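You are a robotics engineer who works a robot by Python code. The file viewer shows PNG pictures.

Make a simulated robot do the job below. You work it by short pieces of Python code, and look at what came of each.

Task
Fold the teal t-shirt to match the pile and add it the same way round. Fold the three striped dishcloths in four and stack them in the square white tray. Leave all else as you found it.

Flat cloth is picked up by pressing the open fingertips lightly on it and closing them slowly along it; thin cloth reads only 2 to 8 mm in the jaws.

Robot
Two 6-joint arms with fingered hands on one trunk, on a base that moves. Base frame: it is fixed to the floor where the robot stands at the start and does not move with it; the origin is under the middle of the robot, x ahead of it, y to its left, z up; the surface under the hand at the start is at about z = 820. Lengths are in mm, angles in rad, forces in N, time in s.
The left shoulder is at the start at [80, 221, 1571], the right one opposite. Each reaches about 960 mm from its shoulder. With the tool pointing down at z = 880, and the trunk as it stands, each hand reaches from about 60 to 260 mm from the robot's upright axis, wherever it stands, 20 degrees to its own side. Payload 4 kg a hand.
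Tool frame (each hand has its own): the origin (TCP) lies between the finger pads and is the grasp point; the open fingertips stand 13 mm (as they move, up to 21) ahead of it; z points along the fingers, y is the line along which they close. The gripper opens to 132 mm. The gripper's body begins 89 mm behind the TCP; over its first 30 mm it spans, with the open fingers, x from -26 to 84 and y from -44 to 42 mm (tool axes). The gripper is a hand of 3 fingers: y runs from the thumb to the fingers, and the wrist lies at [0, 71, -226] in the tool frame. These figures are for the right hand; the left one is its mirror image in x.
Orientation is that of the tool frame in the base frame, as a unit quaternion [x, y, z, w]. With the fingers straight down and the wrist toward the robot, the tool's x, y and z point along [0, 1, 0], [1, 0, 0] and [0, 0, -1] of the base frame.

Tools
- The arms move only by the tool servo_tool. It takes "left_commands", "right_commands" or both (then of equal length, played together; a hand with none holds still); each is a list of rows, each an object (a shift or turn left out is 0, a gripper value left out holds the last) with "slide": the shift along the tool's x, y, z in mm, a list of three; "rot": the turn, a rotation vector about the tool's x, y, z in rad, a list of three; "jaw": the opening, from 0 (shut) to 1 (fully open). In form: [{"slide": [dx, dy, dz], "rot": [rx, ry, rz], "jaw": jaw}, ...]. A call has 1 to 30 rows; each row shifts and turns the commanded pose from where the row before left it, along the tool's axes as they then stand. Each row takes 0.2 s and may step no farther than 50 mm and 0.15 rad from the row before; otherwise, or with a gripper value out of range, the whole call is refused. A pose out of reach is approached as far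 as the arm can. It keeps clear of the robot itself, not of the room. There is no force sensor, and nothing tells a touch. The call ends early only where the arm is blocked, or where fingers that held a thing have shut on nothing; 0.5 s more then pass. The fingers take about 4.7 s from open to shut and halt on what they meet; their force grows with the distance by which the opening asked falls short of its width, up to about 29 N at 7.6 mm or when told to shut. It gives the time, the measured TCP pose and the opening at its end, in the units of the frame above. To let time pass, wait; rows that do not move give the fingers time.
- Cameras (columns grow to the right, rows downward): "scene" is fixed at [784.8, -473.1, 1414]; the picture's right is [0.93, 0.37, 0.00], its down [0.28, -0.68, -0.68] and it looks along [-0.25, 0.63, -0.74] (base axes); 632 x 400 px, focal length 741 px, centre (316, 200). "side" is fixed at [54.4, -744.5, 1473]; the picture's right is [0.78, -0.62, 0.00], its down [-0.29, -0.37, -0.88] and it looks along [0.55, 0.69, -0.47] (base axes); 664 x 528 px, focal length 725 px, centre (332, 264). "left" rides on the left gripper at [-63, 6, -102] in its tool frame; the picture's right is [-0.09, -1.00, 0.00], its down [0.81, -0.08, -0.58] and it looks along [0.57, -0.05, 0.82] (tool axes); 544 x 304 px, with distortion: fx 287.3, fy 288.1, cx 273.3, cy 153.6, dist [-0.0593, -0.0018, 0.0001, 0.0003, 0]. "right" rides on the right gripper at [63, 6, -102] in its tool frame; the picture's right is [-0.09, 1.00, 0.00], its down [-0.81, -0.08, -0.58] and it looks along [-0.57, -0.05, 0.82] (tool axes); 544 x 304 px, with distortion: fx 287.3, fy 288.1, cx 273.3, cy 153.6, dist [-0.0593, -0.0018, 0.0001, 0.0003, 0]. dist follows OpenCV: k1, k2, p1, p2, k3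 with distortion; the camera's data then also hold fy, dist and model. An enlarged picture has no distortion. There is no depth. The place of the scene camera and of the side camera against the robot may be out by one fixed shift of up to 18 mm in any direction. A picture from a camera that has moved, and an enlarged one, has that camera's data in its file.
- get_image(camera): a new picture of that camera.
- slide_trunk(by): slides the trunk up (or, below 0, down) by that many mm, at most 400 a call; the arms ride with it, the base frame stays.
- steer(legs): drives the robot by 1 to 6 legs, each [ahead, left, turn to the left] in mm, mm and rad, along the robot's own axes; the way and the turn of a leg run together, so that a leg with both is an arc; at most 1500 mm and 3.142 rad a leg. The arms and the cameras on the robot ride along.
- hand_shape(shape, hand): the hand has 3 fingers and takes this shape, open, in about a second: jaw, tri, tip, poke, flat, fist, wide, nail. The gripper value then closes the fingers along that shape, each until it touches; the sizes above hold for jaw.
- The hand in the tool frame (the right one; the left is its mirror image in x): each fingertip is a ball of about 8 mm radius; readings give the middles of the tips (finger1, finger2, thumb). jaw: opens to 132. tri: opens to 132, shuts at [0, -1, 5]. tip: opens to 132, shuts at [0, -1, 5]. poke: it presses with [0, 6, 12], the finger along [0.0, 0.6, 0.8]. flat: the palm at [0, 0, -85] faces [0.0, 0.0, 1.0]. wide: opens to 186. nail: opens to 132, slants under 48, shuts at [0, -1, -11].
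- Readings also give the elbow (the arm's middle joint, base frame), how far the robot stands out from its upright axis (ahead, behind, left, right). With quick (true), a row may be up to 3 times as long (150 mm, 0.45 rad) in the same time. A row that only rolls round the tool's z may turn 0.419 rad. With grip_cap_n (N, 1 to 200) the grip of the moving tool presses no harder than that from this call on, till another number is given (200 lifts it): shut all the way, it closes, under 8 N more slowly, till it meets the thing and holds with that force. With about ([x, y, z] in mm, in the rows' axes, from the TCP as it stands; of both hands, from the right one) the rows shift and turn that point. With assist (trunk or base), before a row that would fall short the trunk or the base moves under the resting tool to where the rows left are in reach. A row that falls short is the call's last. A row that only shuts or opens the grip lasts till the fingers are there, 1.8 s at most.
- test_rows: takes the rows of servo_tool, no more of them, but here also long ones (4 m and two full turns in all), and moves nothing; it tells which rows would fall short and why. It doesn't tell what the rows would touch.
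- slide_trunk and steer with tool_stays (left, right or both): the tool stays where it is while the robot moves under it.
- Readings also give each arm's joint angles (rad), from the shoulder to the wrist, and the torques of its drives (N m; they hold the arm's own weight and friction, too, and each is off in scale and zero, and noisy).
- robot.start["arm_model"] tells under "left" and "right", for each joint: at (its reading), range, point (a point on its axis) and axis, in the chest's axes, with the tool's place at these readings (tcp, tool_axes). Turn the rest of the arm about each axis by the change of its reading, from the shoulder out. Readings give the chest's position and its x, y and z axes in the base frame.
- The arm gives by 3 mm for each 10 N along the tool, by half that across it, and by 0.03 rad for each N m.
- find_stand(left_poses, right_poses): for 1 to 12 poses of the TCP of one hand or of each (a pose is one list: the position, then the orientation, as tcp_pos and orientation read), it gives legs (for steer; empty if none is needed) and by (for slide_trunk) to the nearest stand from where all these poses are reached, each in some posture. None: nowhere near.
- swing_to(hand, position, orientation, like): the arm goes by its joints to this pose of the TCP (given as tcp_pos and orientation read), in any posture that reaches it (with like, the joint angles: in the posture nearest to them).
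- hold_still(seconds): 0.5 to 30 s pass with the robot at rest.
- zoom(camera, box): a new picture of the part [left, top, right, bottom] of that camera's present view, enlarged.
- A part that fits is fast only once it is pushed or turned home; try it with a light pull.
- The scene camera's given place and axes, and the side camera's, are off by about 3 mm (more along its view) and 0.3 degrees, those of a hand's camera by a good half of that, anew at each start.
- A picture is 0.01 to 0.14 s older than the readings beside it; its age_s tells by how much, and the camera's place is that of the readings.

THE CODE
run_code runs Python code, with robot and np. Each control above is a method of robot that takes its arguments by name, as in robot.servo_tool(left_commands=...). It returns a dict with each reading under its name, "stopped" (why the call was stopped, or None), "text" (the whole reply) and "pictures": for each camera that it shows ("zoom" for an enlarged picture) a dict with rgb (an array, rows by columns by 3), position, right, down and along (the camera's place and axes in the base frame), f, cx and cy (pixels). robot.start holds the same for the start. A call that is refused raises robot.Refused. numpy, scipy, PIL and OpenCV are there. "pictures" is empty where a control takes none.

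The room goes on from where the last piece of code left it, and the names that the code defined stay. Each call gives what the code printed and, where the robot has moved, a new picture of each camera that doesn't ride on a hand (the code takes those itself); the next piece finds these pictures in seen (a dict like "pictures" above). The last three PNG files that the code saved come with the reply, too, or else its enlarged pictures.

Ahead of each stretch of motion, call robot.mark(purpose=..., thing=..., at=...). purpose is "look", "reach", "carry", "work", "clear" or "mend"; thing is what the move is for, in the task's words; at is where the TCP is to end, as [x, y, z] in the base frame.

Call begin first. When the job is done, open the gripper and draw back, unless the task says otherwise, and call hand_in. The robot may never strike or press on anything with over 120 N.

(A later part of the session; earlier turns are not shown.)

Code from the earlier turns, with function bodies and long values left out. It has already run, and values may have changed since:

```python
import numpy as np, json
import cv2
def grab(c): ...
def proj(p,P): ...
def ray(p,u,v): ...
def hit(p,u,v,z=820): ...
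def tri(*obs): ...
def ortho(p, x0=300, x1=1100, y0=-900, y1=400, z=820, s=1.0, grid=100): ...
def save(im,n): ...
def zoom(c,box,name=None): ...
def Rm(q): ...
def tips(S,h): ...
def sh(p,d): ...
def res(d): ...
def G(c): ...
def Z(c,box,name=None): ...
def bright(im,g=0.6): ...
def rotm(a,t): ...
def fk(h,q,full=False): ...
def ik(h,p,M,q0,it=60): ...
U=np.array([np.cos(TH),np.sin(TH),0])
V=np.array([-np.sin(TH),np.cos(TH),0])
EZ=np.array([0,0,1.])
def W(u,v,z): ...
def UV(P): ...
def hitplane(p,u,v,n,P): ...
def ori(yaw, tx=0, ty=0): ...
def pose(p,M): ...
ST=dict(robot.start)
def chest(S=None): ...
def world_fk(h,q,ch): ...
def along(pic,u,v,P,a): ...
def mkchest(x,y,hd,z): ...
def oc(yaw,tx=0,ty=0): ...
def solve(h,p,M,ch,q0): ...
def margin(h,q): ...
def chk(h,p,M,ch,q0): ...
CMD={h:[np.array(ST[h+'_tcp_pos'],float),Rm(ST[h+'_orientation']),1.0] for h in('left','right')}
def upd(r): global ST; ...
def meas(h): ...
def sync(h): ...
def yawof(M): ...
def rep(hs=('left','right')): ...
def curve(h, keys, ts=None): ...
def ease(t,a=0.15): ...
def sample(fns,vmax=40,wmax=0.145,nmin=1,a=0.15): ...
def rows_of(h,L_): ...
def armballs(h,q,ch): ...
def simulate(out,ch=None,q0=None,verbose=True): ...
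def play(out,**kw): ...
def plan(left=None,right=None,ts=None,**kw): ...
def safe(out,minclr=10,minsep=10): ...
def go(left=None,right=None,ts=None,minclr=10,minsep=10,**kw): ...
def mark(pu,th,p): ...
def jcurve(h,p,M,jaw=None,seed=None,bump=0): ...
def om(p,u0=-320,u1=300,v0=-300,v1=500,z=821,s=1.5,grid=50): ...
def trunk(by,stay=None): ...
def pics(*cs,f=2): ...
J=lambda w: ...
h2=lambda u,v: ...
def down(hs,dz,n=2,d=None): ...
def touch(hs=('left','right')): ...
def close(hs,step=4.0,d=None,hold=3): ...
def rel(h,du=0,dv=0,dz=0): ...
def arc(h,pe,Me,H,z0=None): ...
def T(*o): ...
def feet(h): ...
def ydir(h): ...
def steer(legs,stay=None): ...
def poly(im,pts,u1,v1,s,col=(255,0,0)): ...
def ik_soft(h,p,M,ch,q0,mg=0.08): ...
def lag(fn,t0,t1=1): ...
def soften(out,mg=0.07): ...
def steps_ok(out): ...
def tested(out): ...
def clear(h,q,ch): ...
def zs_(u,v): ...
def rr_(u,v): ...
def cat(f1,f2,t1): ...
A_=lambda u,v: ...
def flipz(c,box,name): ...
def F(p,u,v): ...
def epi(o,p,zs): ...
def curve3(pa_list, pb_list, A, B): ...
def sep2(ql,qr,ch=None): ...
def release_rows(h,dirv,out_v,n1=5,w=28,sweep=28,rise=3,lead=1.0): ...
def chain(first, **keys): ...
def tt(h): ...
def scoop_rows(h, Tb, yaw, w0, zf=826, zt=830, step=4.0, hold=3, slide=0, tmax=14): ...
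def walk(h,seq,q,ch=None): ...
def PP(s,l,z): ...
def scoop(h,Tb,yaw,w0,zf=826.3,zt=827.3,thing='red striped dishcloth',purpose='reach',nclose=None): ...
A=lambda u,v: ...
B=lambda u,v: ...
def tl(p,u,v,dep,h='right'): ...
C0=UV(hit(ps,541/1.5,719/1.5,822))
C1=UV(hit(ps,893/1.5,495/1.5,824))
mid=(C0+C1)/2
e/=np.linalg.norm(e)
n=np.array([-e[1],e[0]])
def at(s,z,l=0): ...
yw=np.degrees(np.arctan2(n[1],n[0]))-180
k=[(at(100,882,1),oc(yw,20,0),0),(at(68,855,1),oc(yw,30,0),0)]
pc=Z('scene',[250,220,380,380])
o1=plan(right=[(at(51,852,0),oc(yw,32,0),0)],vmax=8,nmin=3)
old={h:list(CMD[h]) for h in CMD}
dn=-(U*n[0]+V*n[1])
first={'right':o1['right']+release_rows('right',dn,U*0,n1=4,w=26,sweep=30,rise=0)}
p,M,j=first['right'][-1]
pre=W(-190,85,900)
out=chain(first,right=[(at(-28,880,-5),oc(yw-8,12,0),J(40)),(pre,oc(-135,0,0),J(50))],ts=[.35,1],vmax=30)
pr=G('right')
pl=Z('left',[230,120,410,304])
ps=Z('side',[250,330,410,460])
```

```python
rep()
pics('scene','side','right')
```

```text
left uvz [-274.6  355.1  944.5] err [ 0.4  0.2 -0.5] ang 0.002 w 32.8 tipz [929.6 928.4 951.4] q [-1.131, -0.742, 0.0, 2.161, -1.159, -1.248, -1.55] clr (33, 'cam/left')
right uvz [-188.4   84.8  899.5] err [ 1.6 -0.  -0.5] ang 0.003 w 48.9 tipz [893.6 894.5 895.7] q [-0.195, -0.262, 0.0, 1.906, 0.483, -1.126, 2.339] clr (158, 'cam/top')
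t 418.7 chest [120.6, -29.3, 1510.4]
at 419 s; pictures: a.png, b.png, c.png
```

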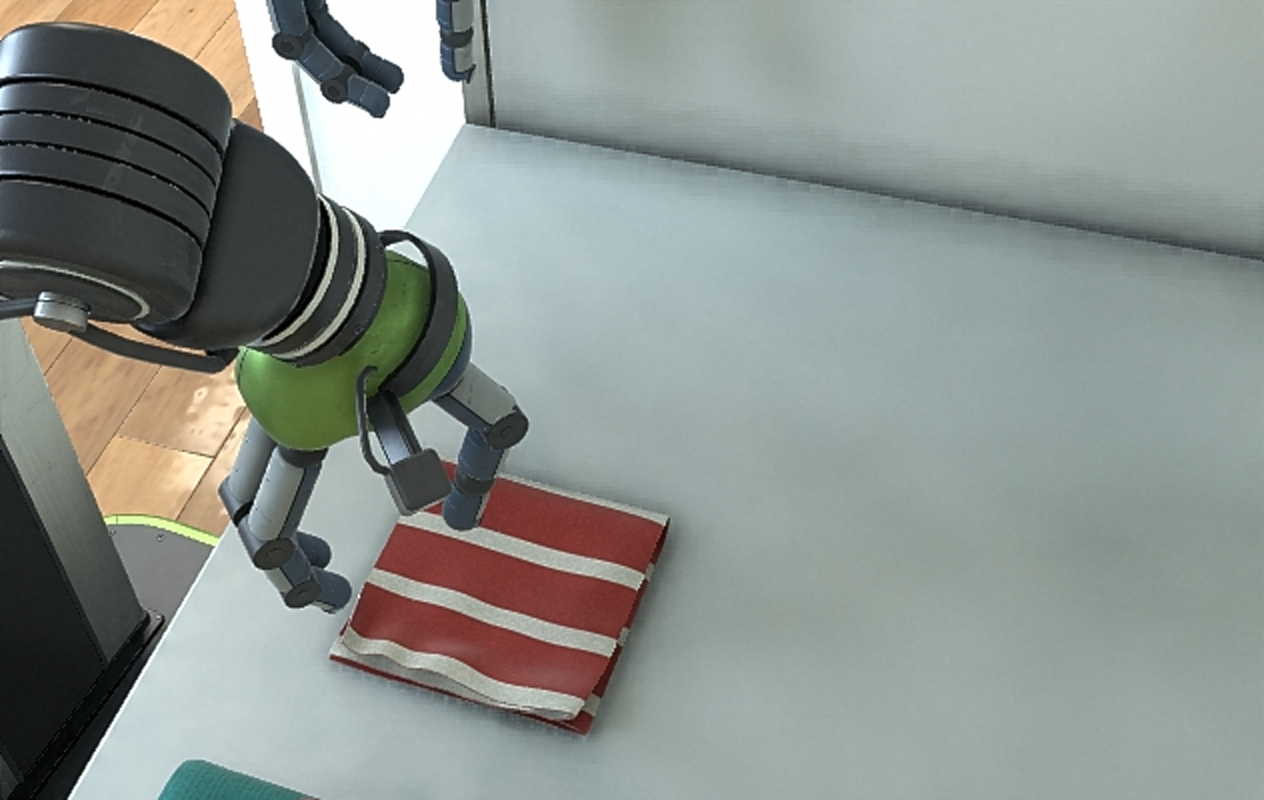

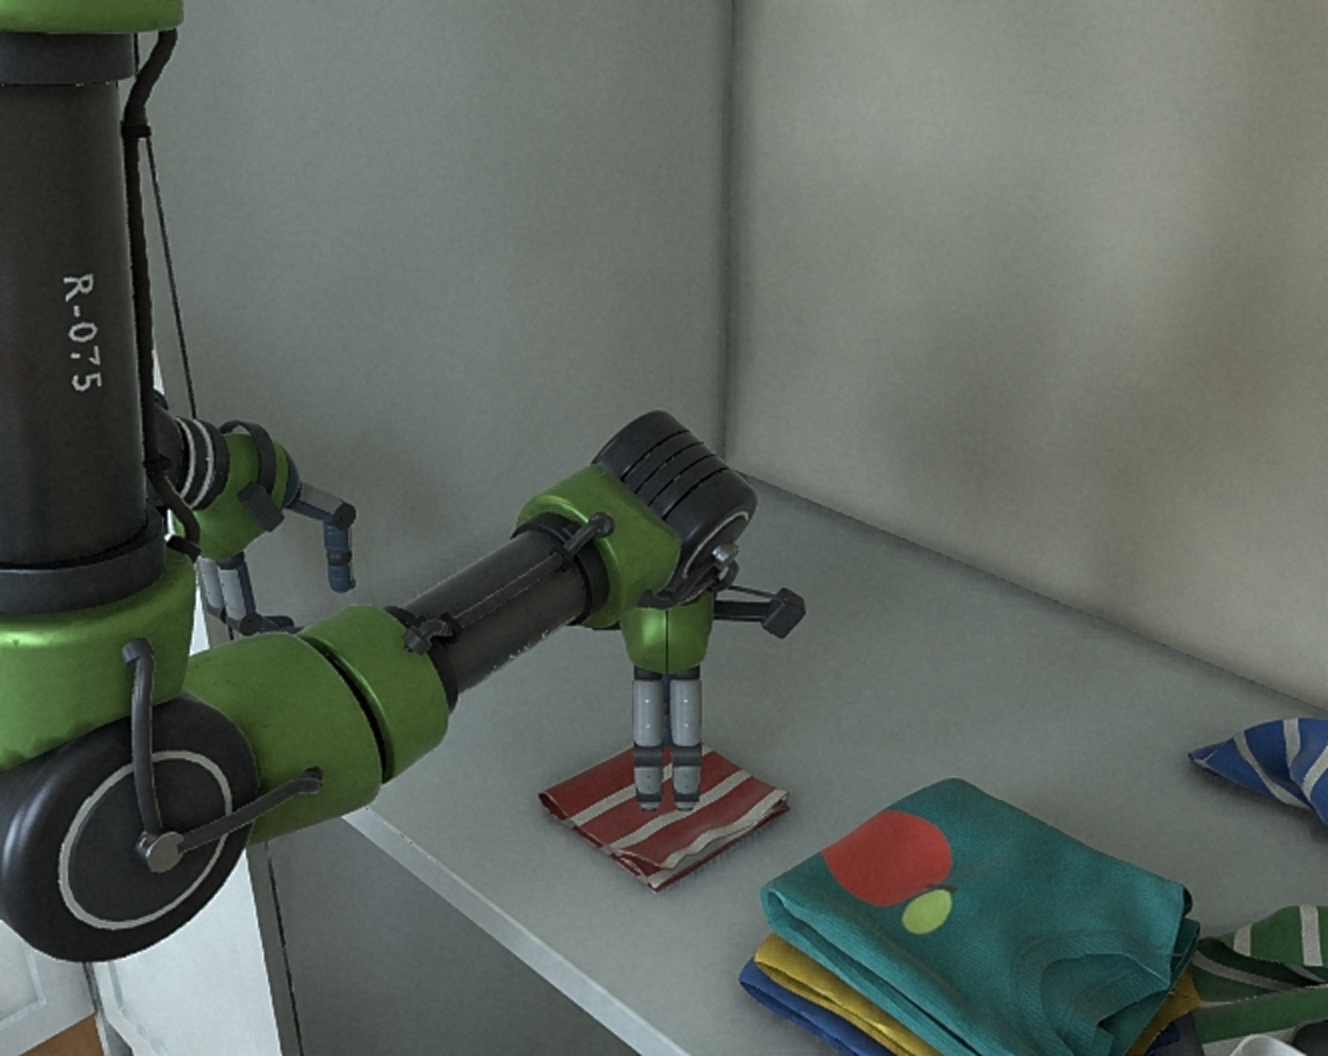

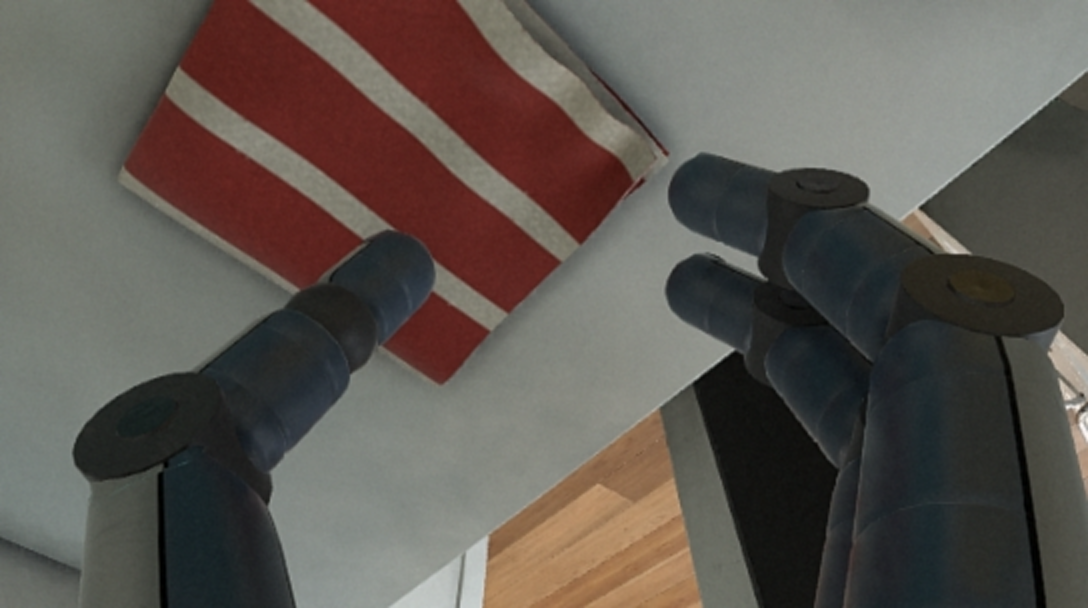

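```python
S=G('scene');Rr=G('right')
a=om(S,-260,-60,20,220,z=823,s=3,grid=20);b=om(Rr,-260,-60,20,220,z=823,s=3,grid=20)
save(np.hstack([a,b]),'a.png')
for nm,(u,v) in dict(open=(668,156),spine_near=(444,385),spine_far=(119,180)).items():
    print(nm,UV(hit(Rr,*h2(u,v),z=823)))
Lc=G('left');save(cv2.resize(Lc['rgb'],None,fx=2,fy=2,interpolation=cv2.INTER_CUBIC),'b.png')
```

```text
open [-219.9   62.2  823. ]
spine_near [-219.9  191.7  823. ]
spine_far [-81.5 185.5 823. ]
at 419 s; pictures: a.png, b.png
```

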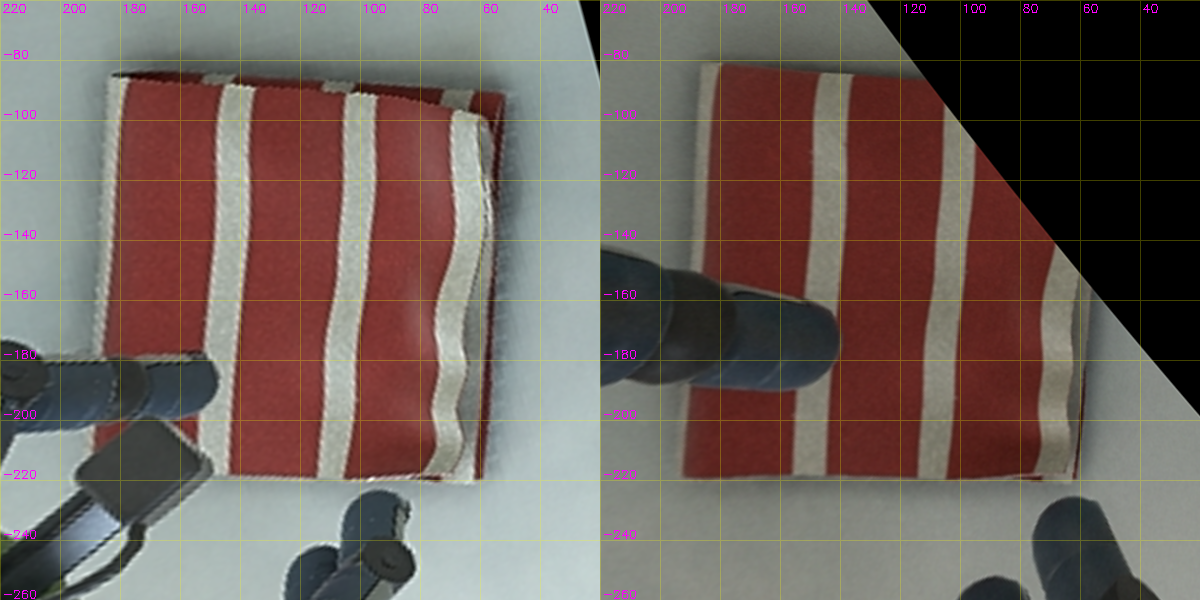

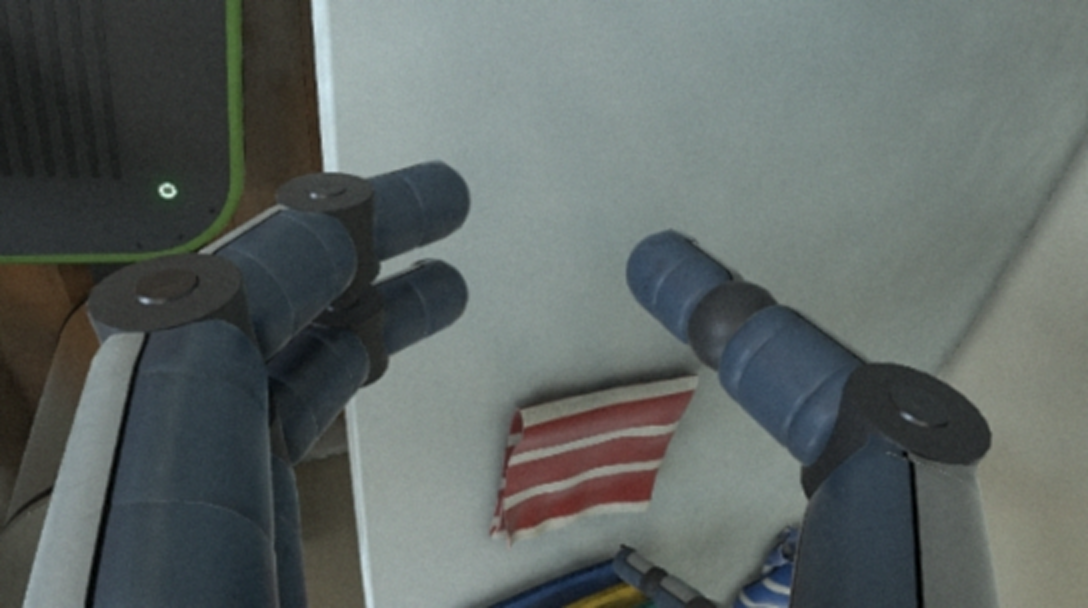

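```python
rows=scoop('right',(-177,99.8),-138,48,zf=826.3,zt=829.5,nclose=5)
rep(('right',));print(feet('right'),len(rows))
Rr=G('right');save(cv2.resize(Rr['rgb'],None,fx=2,fy=2,interpolation=cv2.INTER_CUBIC),'a.png')
c=proj(G('scene'),W(-185,95,835));Z('scene',[c[0]-70,c[1]-50,c[0]+70,c[1]+50],'b.png')
c=proj(G('side'),W(-185,95,835));Z('side',[c[0]-70,c[1]-50,c[0]+70,c[1]+50],'c.png')
```

```text
rows 12 [ikerr,jmargin,clear,dq] {'right': [0, 0.68, (89, 'cam/top'), 0.05]} sep 223 {'right': [-0.16, -0.28, 0.0, 1.7, 0.61, -0.88, 2.19]}
right uvz [-191.2   84.2  834.6] err [3.1 0.4 2.2] ang 0.008 w 30.1 tipz [829.4 828.8 831.8] q [-0.171, -0.283, 0.0, 1.714, 0.602, -0.88, 2.194] clr (93, 'cam/top')
t 421.8 chest [119.8, -28.8, 1510.5]
[[-197.4, 61.5, 829.4], [-212.4, 80.4, 828.8], [-172.9, 101.1, 831.8]] 14
at 422 s; pictures: scene, side, a.png, b.png, c.png
```

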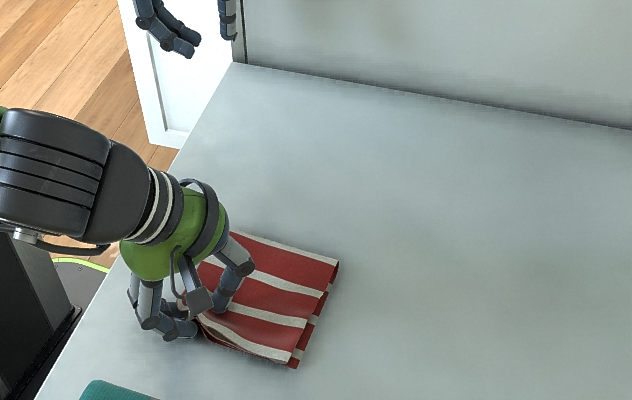

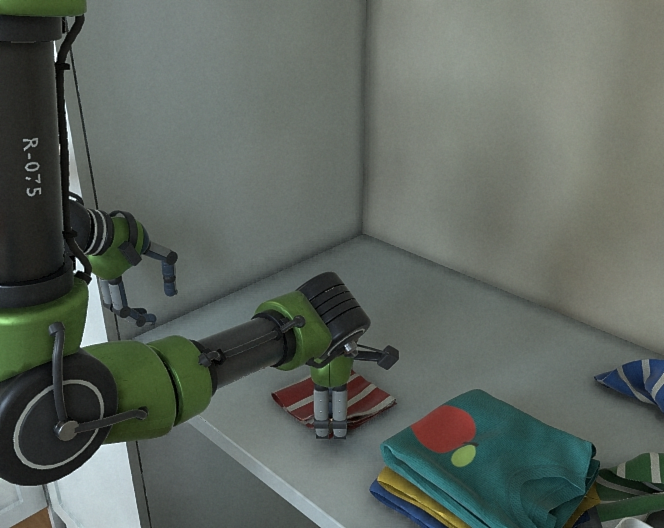

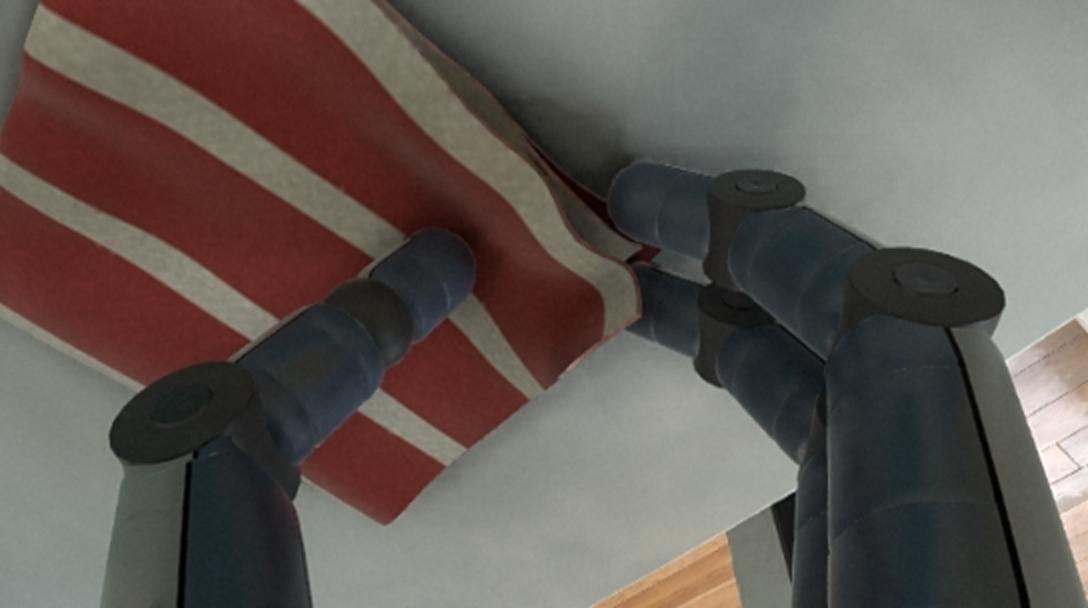

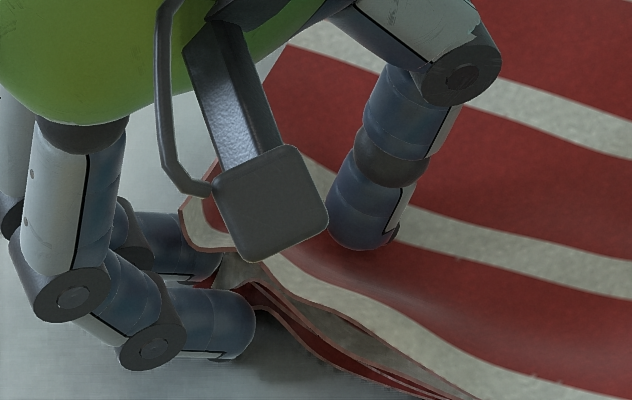

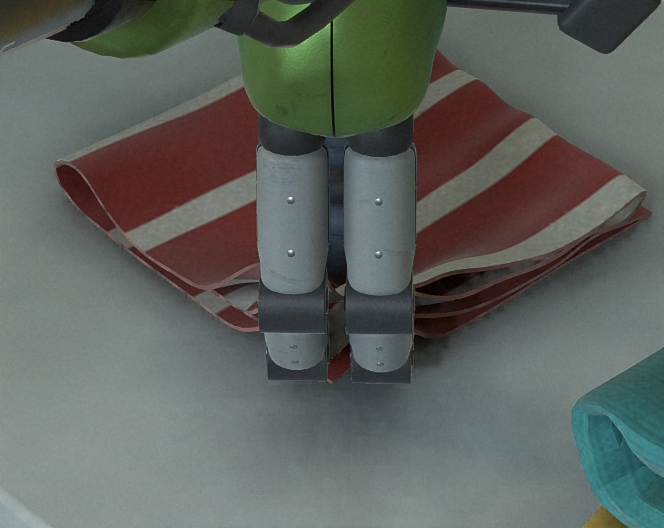

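```python
out={'right':rows[6:]}
play(out);rep(('right',))
p0=CMD['right'][0].copy()
Rr=G('right');save(cv2.resize(Rr['rgb'],None,fx=2,fy=2,interpolation=cv2.INTER_CUBIC),'a.png')
c=proj(G('scene'),W(-185,95,835));Z('scene',[c[0]-70,c[1]-50,c[0]+70,c[1]+50],'b.png')
c=proj(G('side'),W(-185,95,835));Z('side',[c[0]-70,c[1]-50,c[0]+70,c[1]+50],'c.png')
```

```text
right uvz [-183.2   91.4  832.3] err [ 1.6 -1.3  1.5] ang 0.008 w 12.0 tipz [829.2 829.  834.9] q [-0.148, -0.295, 0.0, 1.688, 0.744, -0.812, 2.068] clr (89, 'cam/top')
t 424.1 chest [119.7, -29.4, 1510.5]
at 424 s; pictures: scene, side, a.png, b.png, c.png
```

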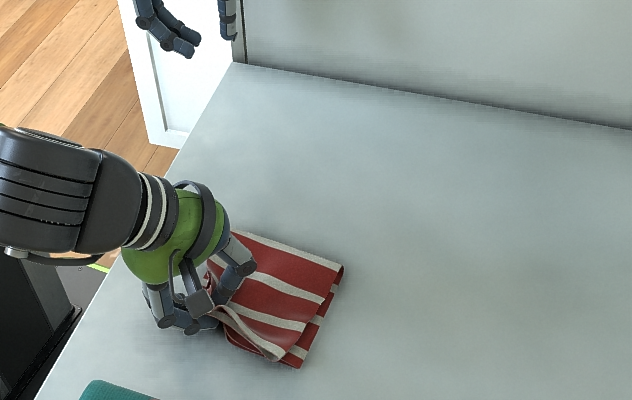

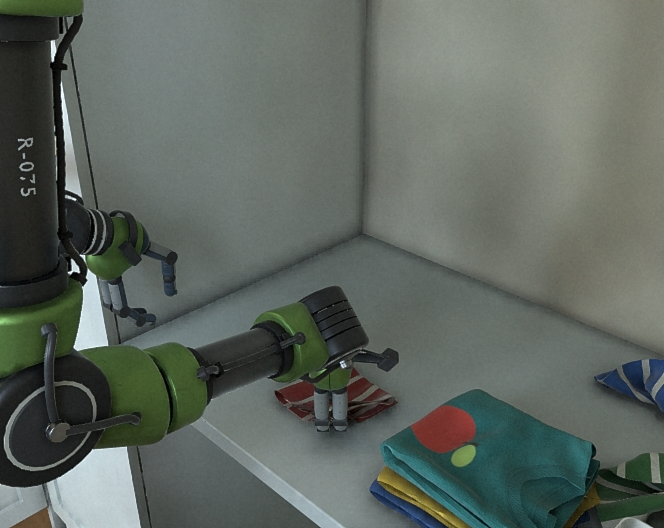

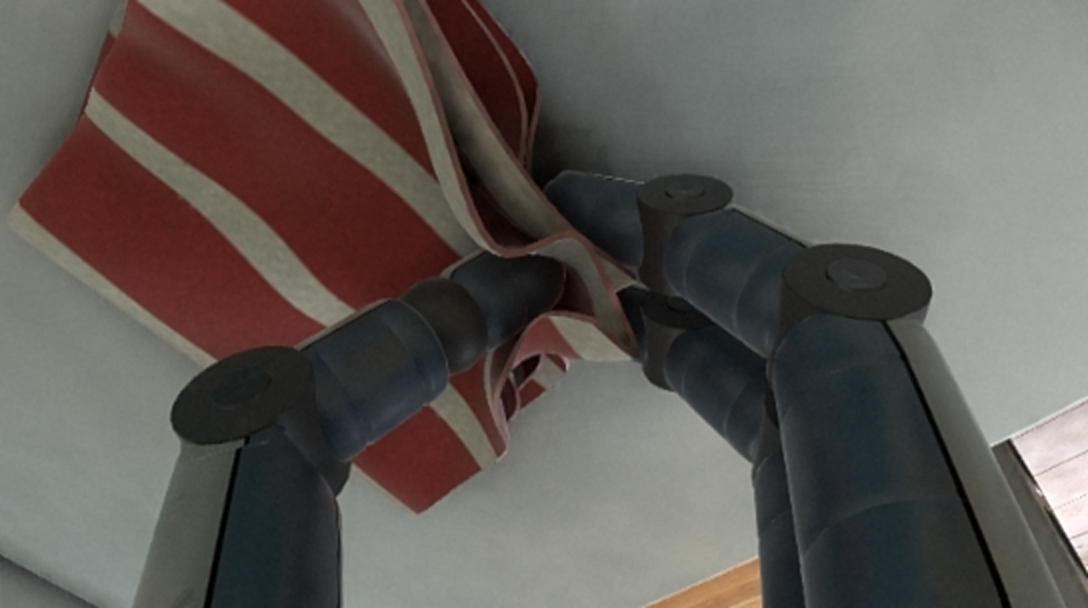

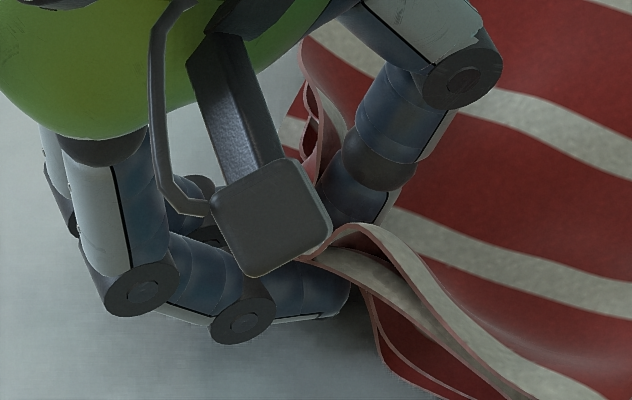

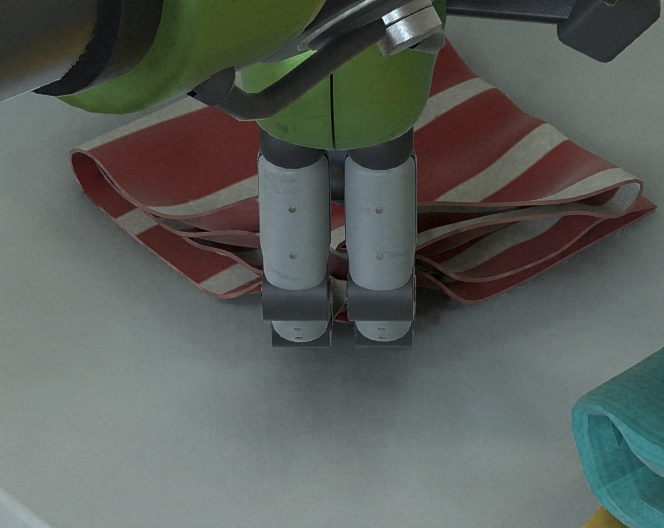

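```python
mark('carry','red striped dishcloth',W(-175,97,895))
go(right=[(W(-176,97,895),oc(-138,0,0),0)],vmax=16,nmin=5)
rep(('right',))
Rr=G('right');save(cv2.resize(Rr['rgb'],None,fx=2,fy=2,interpolation=cv2.INTER_CUBIC),'a.png')
c=proj(G('scene'),W(-165,105,860));Z('scene',[c[0]-110,c[1]-70,c[0]+110,c[1]+70],'b.png')
c=proj(G('side'),W(-175,95,860));Z('side',[c[0]-80,c[1]-60,c[0]+80,c[1]+60],'c.png')
```

```text
rows 5 [ikerr,jmargin,clear,dq] {'right': [0, 0.57, (95, 'cam/top'), 0.1]} sep 218 {'right': [-0.24, -0.22, 0.0, 1.85, 0.44, -1.08, 2.43]}
right uvz [-175.1   96.2  894.1] err [ 1.  -0.7 -0.9] ang 0.005 w 11.0 tipz [892.2 891.3 895. ] q [-0.243, -0.232, 0.0, 1.864, 0.431, -1.068, 2.426] clr (153, 'cam/top')
t 425.7 chest [120.6, -29.2, 1510.4]
at 426 s; pictures: scene, side, a.png, b.png, c.png
```

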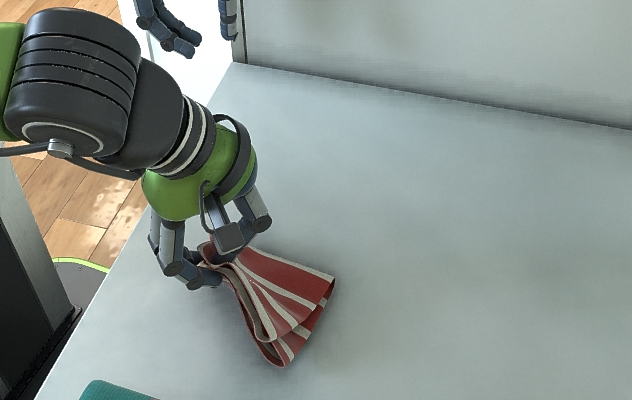

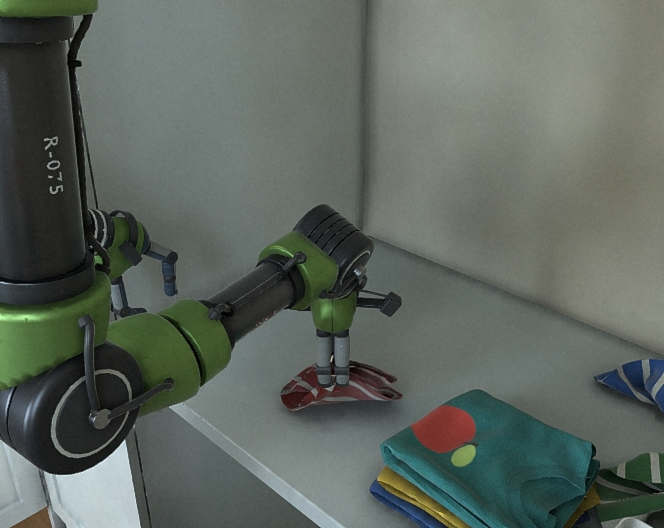

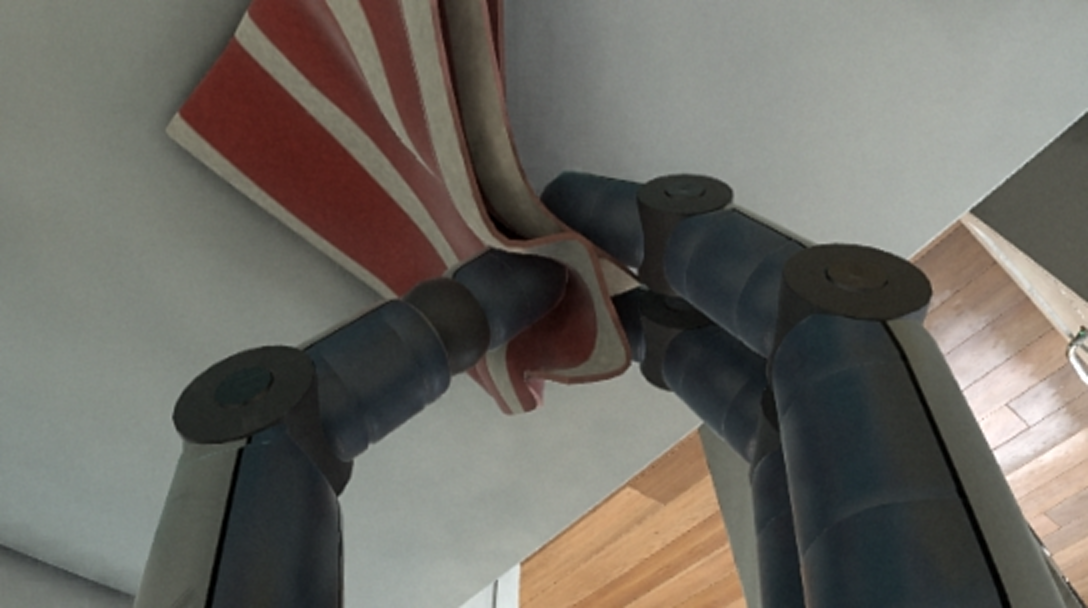

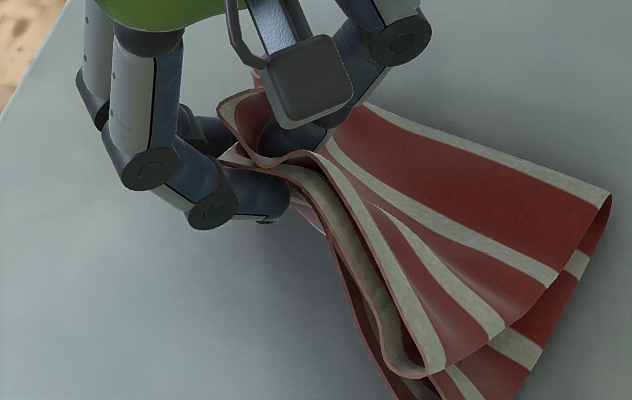

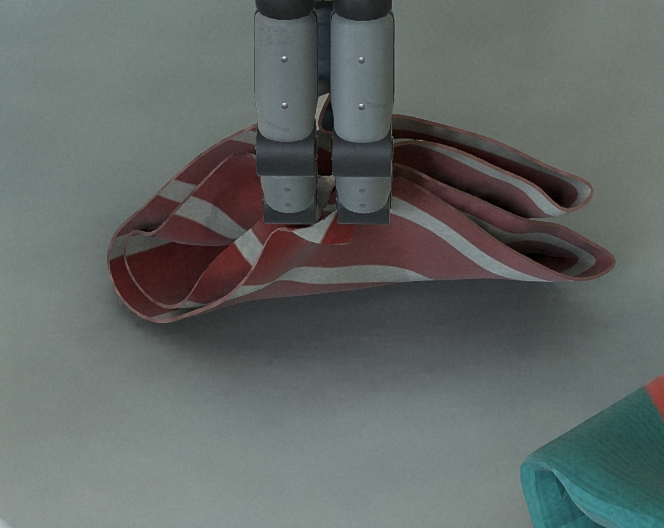

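```python
c=proj(G('scene'),W(-165,105,860));Sz=Z('scene',[c[0]-110,c[1]-70,c[0]+110,c[1]+70])
p,M=meas('right')
for nm,a,b in [('distal',(210,209),(685,188)),('middle',(150,168),(857,275))]:
    X,e=tri((Sz,*a),(Rr,*h2(*b)));print(nm,(M.T@(X-p)).round(1),e)
print(tt('right'))
q=np.array(ST['right_joint angles'])
walk('right',[(W(-170,80,1000),oc(-138,0,0)),(W(-170,0,1045),oc(-138,0,0)),(W(-170,-150,1045),oc(-138,0,0)),(W(-175,-270,1040),oc(-136,0,0)),(W(-180,-350,1030),oc(-135,0,0)),(W(-180,-350,1030),oc(-135,0,-15)),(W(-190,-360,960),oc(-135,0,0)),(W(-232,-406,845),oc(-135,0,0)),(W(-232,-406,845),oc(-135,-15,0))],q)
```

```text
distal [ 21.2  25.4 -10.3] [0.3, 0.3]
middle [ 22.6  40.6 -41.9] [0.4, 0.4]
[[11.8, 7.1, 2.0], [-11.3, 7.5, 2.8], [-0.5, -5.4, -0.9]]
   r [-170.   80. 1000.] [-0.18 -0.18  0.    2.12  0.42 -1.38  2.51] 0 0.44 (257, 'cam/top')
   r [-170.   -0. 1045.] [ 0.08 -0.12  0.    2.21  0.55 -1.62  2.37] 0 0.36 (232, 'cam/top')
   r [-170. -150. 1045.] [ 0.49  0.04  0.    2.04  0.7  -1.82  2.07] 0 0.19 (198, 'wrist/camera')
   r [-175. -270. 1040.] [ 0.72  0.23  0.    1.78  0.75 -1.93  1.84] 0 0.08 (185, 'wrist/camera')
   r [-180. -350. 1030.] [ 0.83  0.38  0.    1.53  0.74 -1.94  1.67] 0 0.07 (165, 'wrist/right')
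   r [-180. -350. 1030.] [ 0.82  0.54  0.    1.26  0.74 -2.01  1.78] 9 0.0 (124, 'wrist/right')
   r [-190. -360.  960.] [ 0.86  0.36  0.    1.35  0.7  -1.81  1.51] 0 0.2 (147, 'cam/top')
   r [-232. -406.  845.] [ 0.97  0.49  0.    0.81  0.66 -1.56  1.16] 0 0.45 (32, 'cam/top')
   r [-232. -406.  845.] [ 0.86  0.41  0.    0.96  0.43 -1.48  1.31] 0 0.53 (30, 'cam/top')
at 426 s; pictures: 628_zoom.png
```

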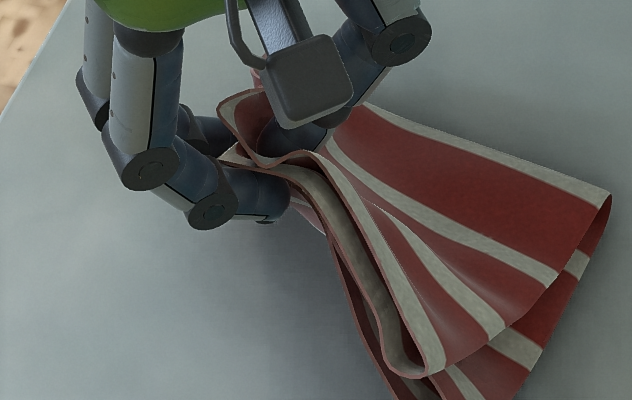

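```python
mark('carry','red striped dishcloth',W(-195,-372,1025))
go(right=[(W(-172,95,985),oc(-138,0,0),0),(W(-172,10,1048),oc(-138,0,3),0),(W(-180,-230,1048),oc(-136,0,12),0),(W(-195,-372,1025),oc(-135,0,16),0)],vmax=32)
rep(('right',))
Rr,Sd,Lc=pics('right','side','left')
```

```text
rows 26 [ikerr,jmargin,clear,dq] {'right': [0, 0.2, (156, 'cam/top'), 0.09]} sep 217 {'right': [0.91, 0.24, 0.0, 1.7, 0.76, -1.79, 1.45]}
right uvz [-193.9 -372.  1024.9] err [ 1.1  0.1 -0.1] ang 0.005 w 9.7 tipz [1025.8 1019.1 1025.6] q [0.913, 0.227, 0.0, 1.716, 0.763, -1.792, 1.454] clr (189, 'wrist/right')
t 432.1 chest [121.1, -30.7, 1510.4]
at 432 s; pictures: scene, side, a.png, b.png, c.png
```

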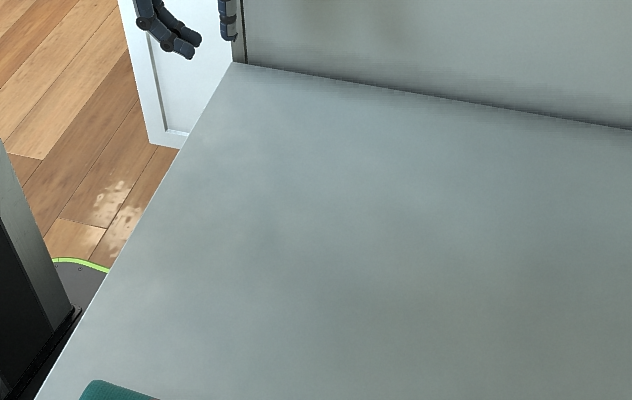

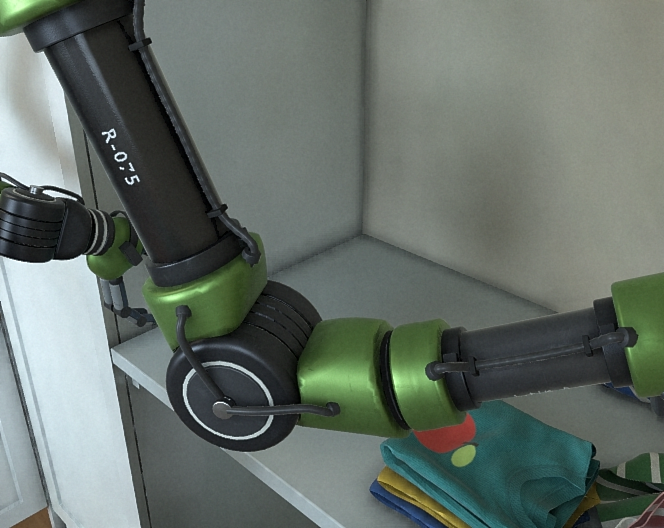

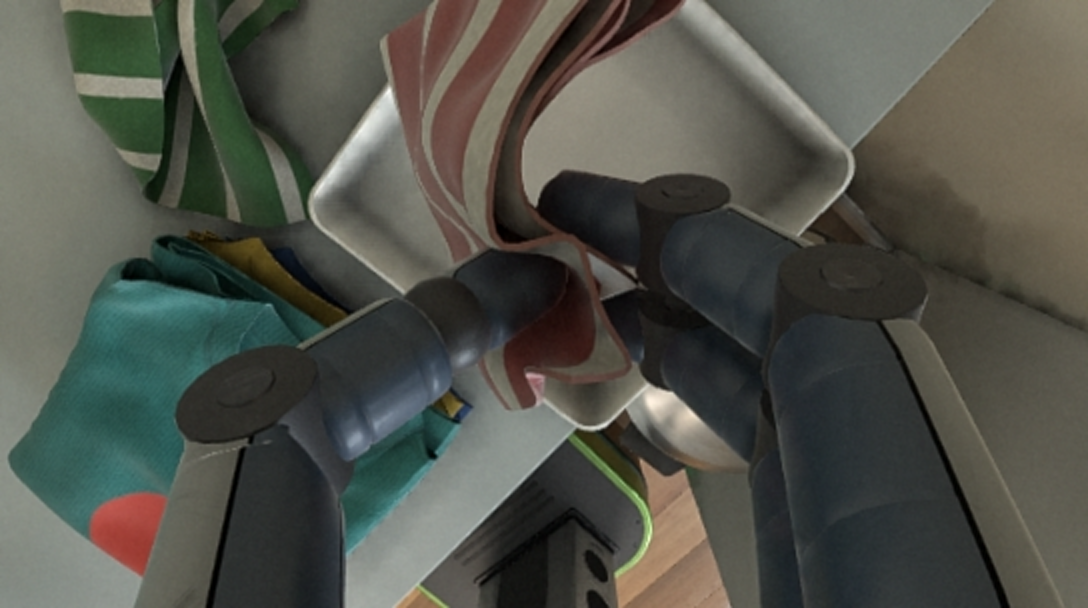

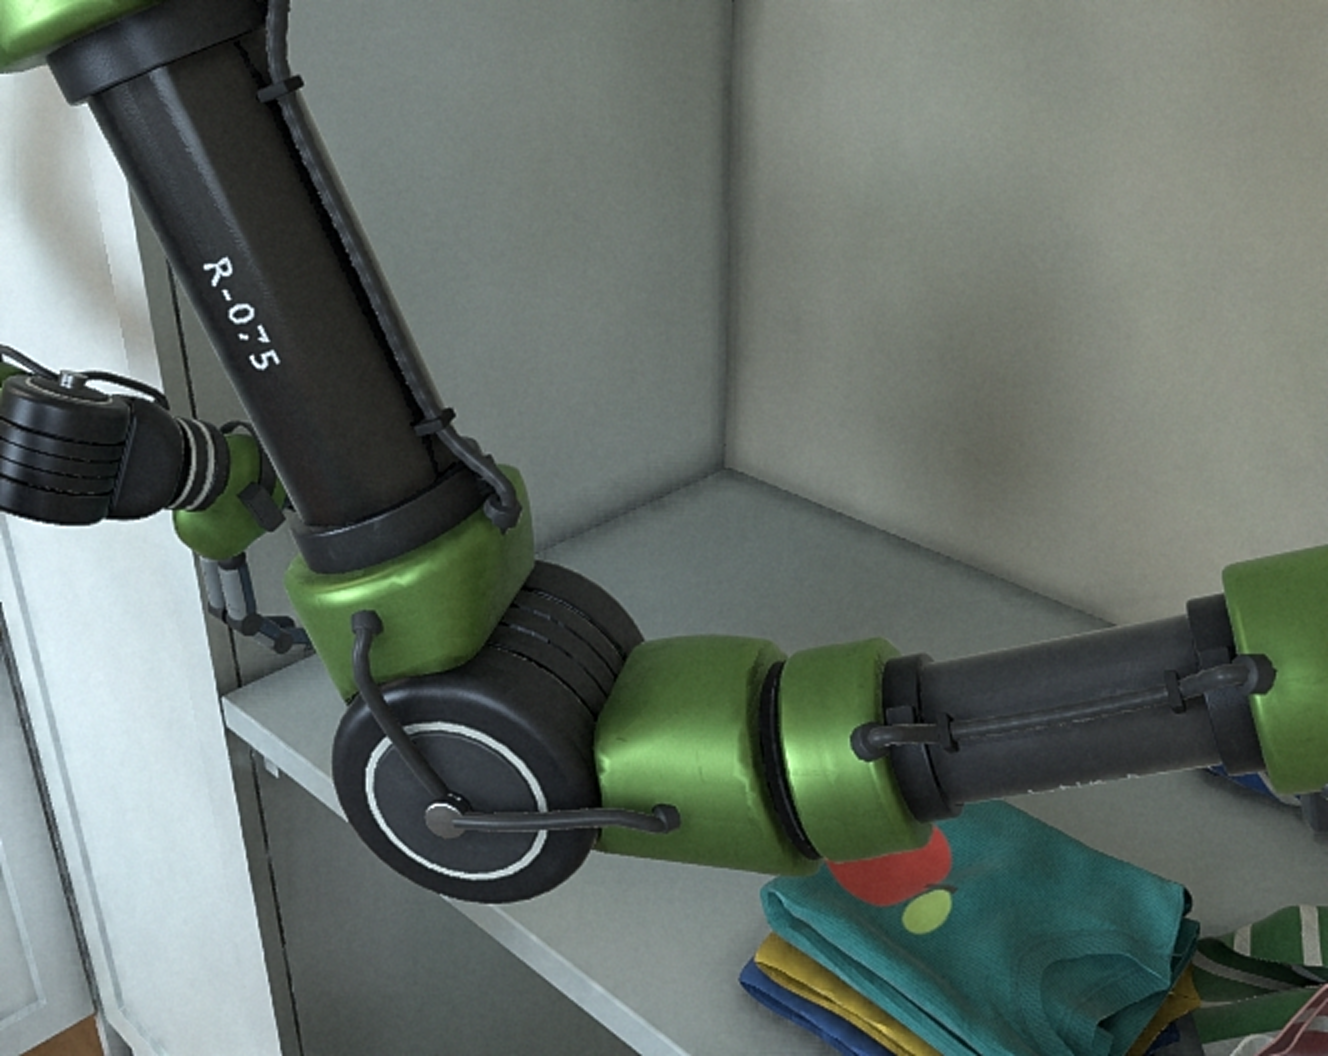

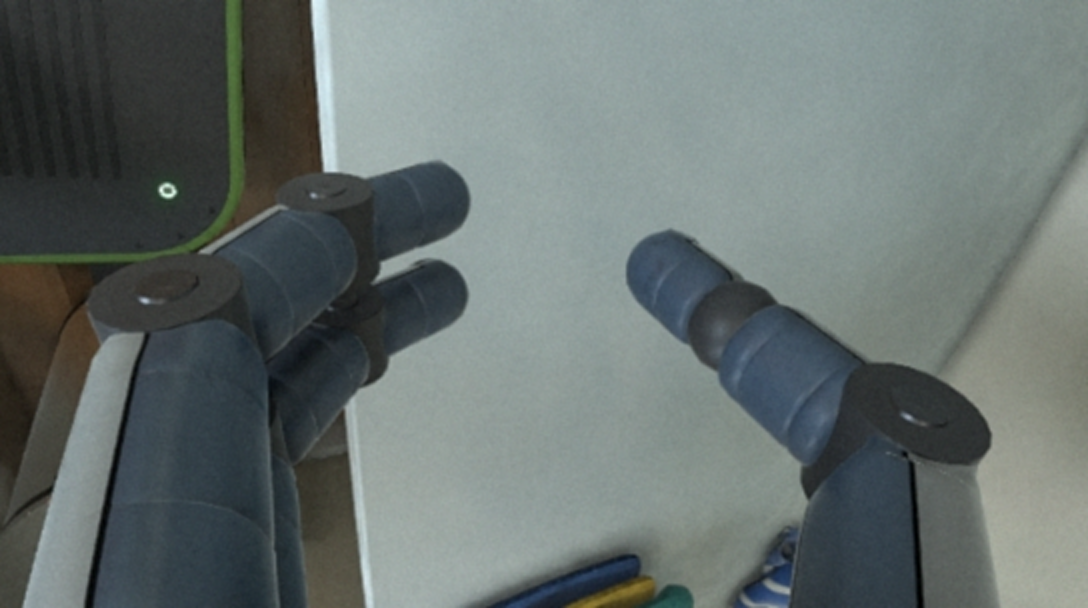

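```python
R_tray1=Rr
a=om(Rr,-330,-60,-500,-230,z=872,s=2.5,grid=25);b=om(Rr,-330,130,-500,-100,z=840,s=2.5*270/460,grid=50)
h=min(a.shape[0],b.shape[0]);save(np.hstack([a[:h],b[:h]]),'a.png')
print(tt('right'))
Z('side',[584,448,664,528],'b.png')
Lz=Z('left',[200,224,400,304],'c.png')
```

```text
[[11.7, 6.8, 2.5], [-11.3, 7.5, 2.8], [-0.5, -5.4, -0.9]]
at 432 s; pictures: a.png, b.png, c.png
```

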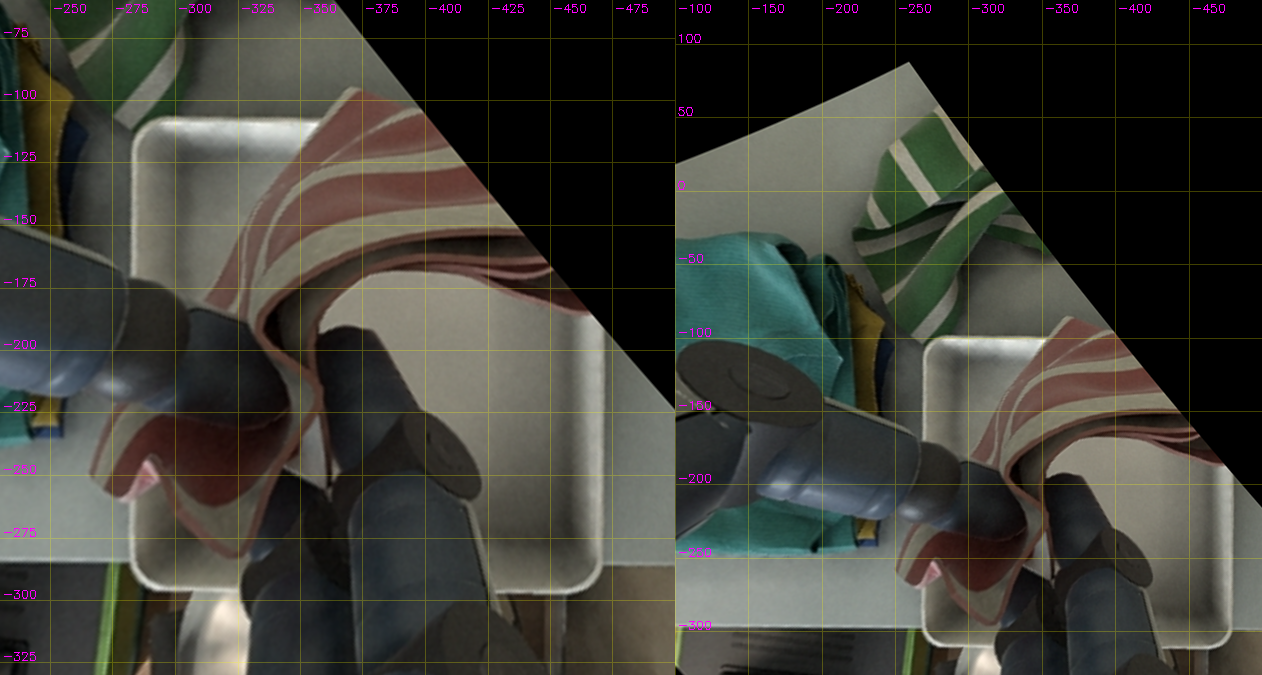

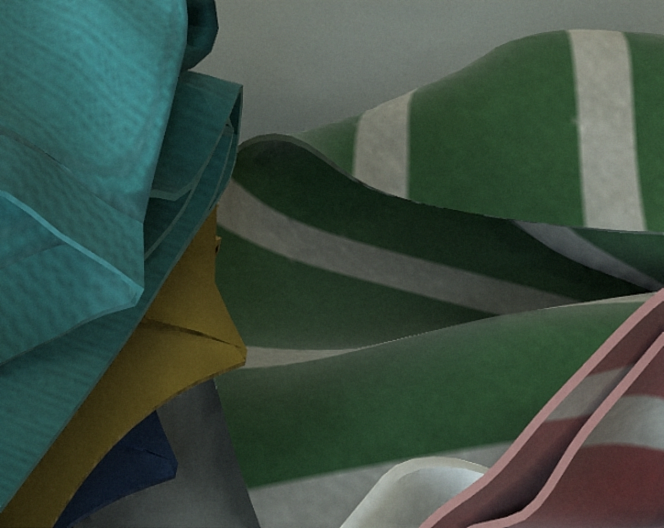

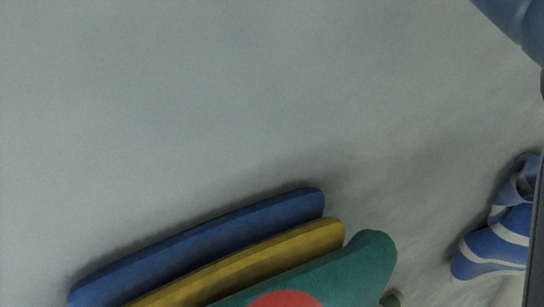

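```python
def on_sphere(p,u,v,C,r):
    o,d=ray(p,u,v);d=d/np.linalg.norm(d);b=d@(o-C);c=(o-C)@(o-C)-r*r;D=b*b-c
    return [UV(o+d*(-b+s*np.sqrt(D))) for s in(-1,1)] if D>0 else None
p,M=meas('right')
for r_ in(115,125,135): print(r_,on_sphere(Rr,*h2(385,38),p,r_))
print(UV(p), UV(Rr['position']))
Z('right',[160,0,380,220],'a.png')
```

```text
115 [array([-173. , -397.9, 1135. ]), array([-116. , -379. ,  940.6])]
125 [array([-176.1, -398.9, 1145.7]), array([-112.8, -378. ,  929.9])]
135 [array([-179.2, -399.9, 1156.2]), array([-109.7, -376.9,  919.4])]
[-193.9 -372.  1024.9] [-174.8 -398.5 1141. ]
at 432 s; pictures: a.png
```

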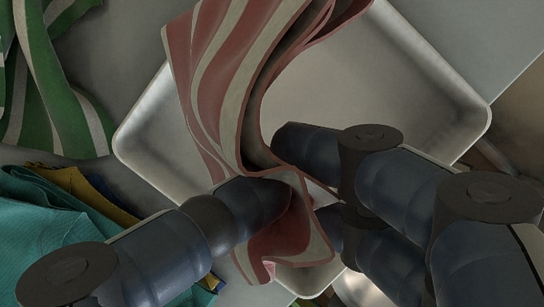

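```python
mark('carry','red striped dishcloth',W(-232,-406,845))
go(right=[(W(-212,-376,975),oc(-135,0,6),0),(W(-214,-378,920),oc(-135,0,0),0)],vmax=18)
rep(('right',))
Rr,Sd=pics('right','side')
Z('side',[544,408,664,528],'b.png')
```

```text
rows 8 [ikerr,jmargin,clear,dq] {'right': [0, 0.19, (107, 'cam/top'), 0.08]} sep 320 {'right': [0.92, 0.37, 0.0, 1.23, 0.68, -1.75, 1.39]}
right uvz [-212.4 -377.9  920. ] err [1.5 0.3 0. ] ang 0.004 w 9.7 tipz [917.5 917.1 920.9] q [0.923, 0.358, 0.0, 1.246, 0.691, -1.759, 1.391] clr (109, 'cam/top')
t 434.6 chest [121.2, -30.8, 1510.4]
at 435 s; pictures: scene, side, a.png, b.png
```

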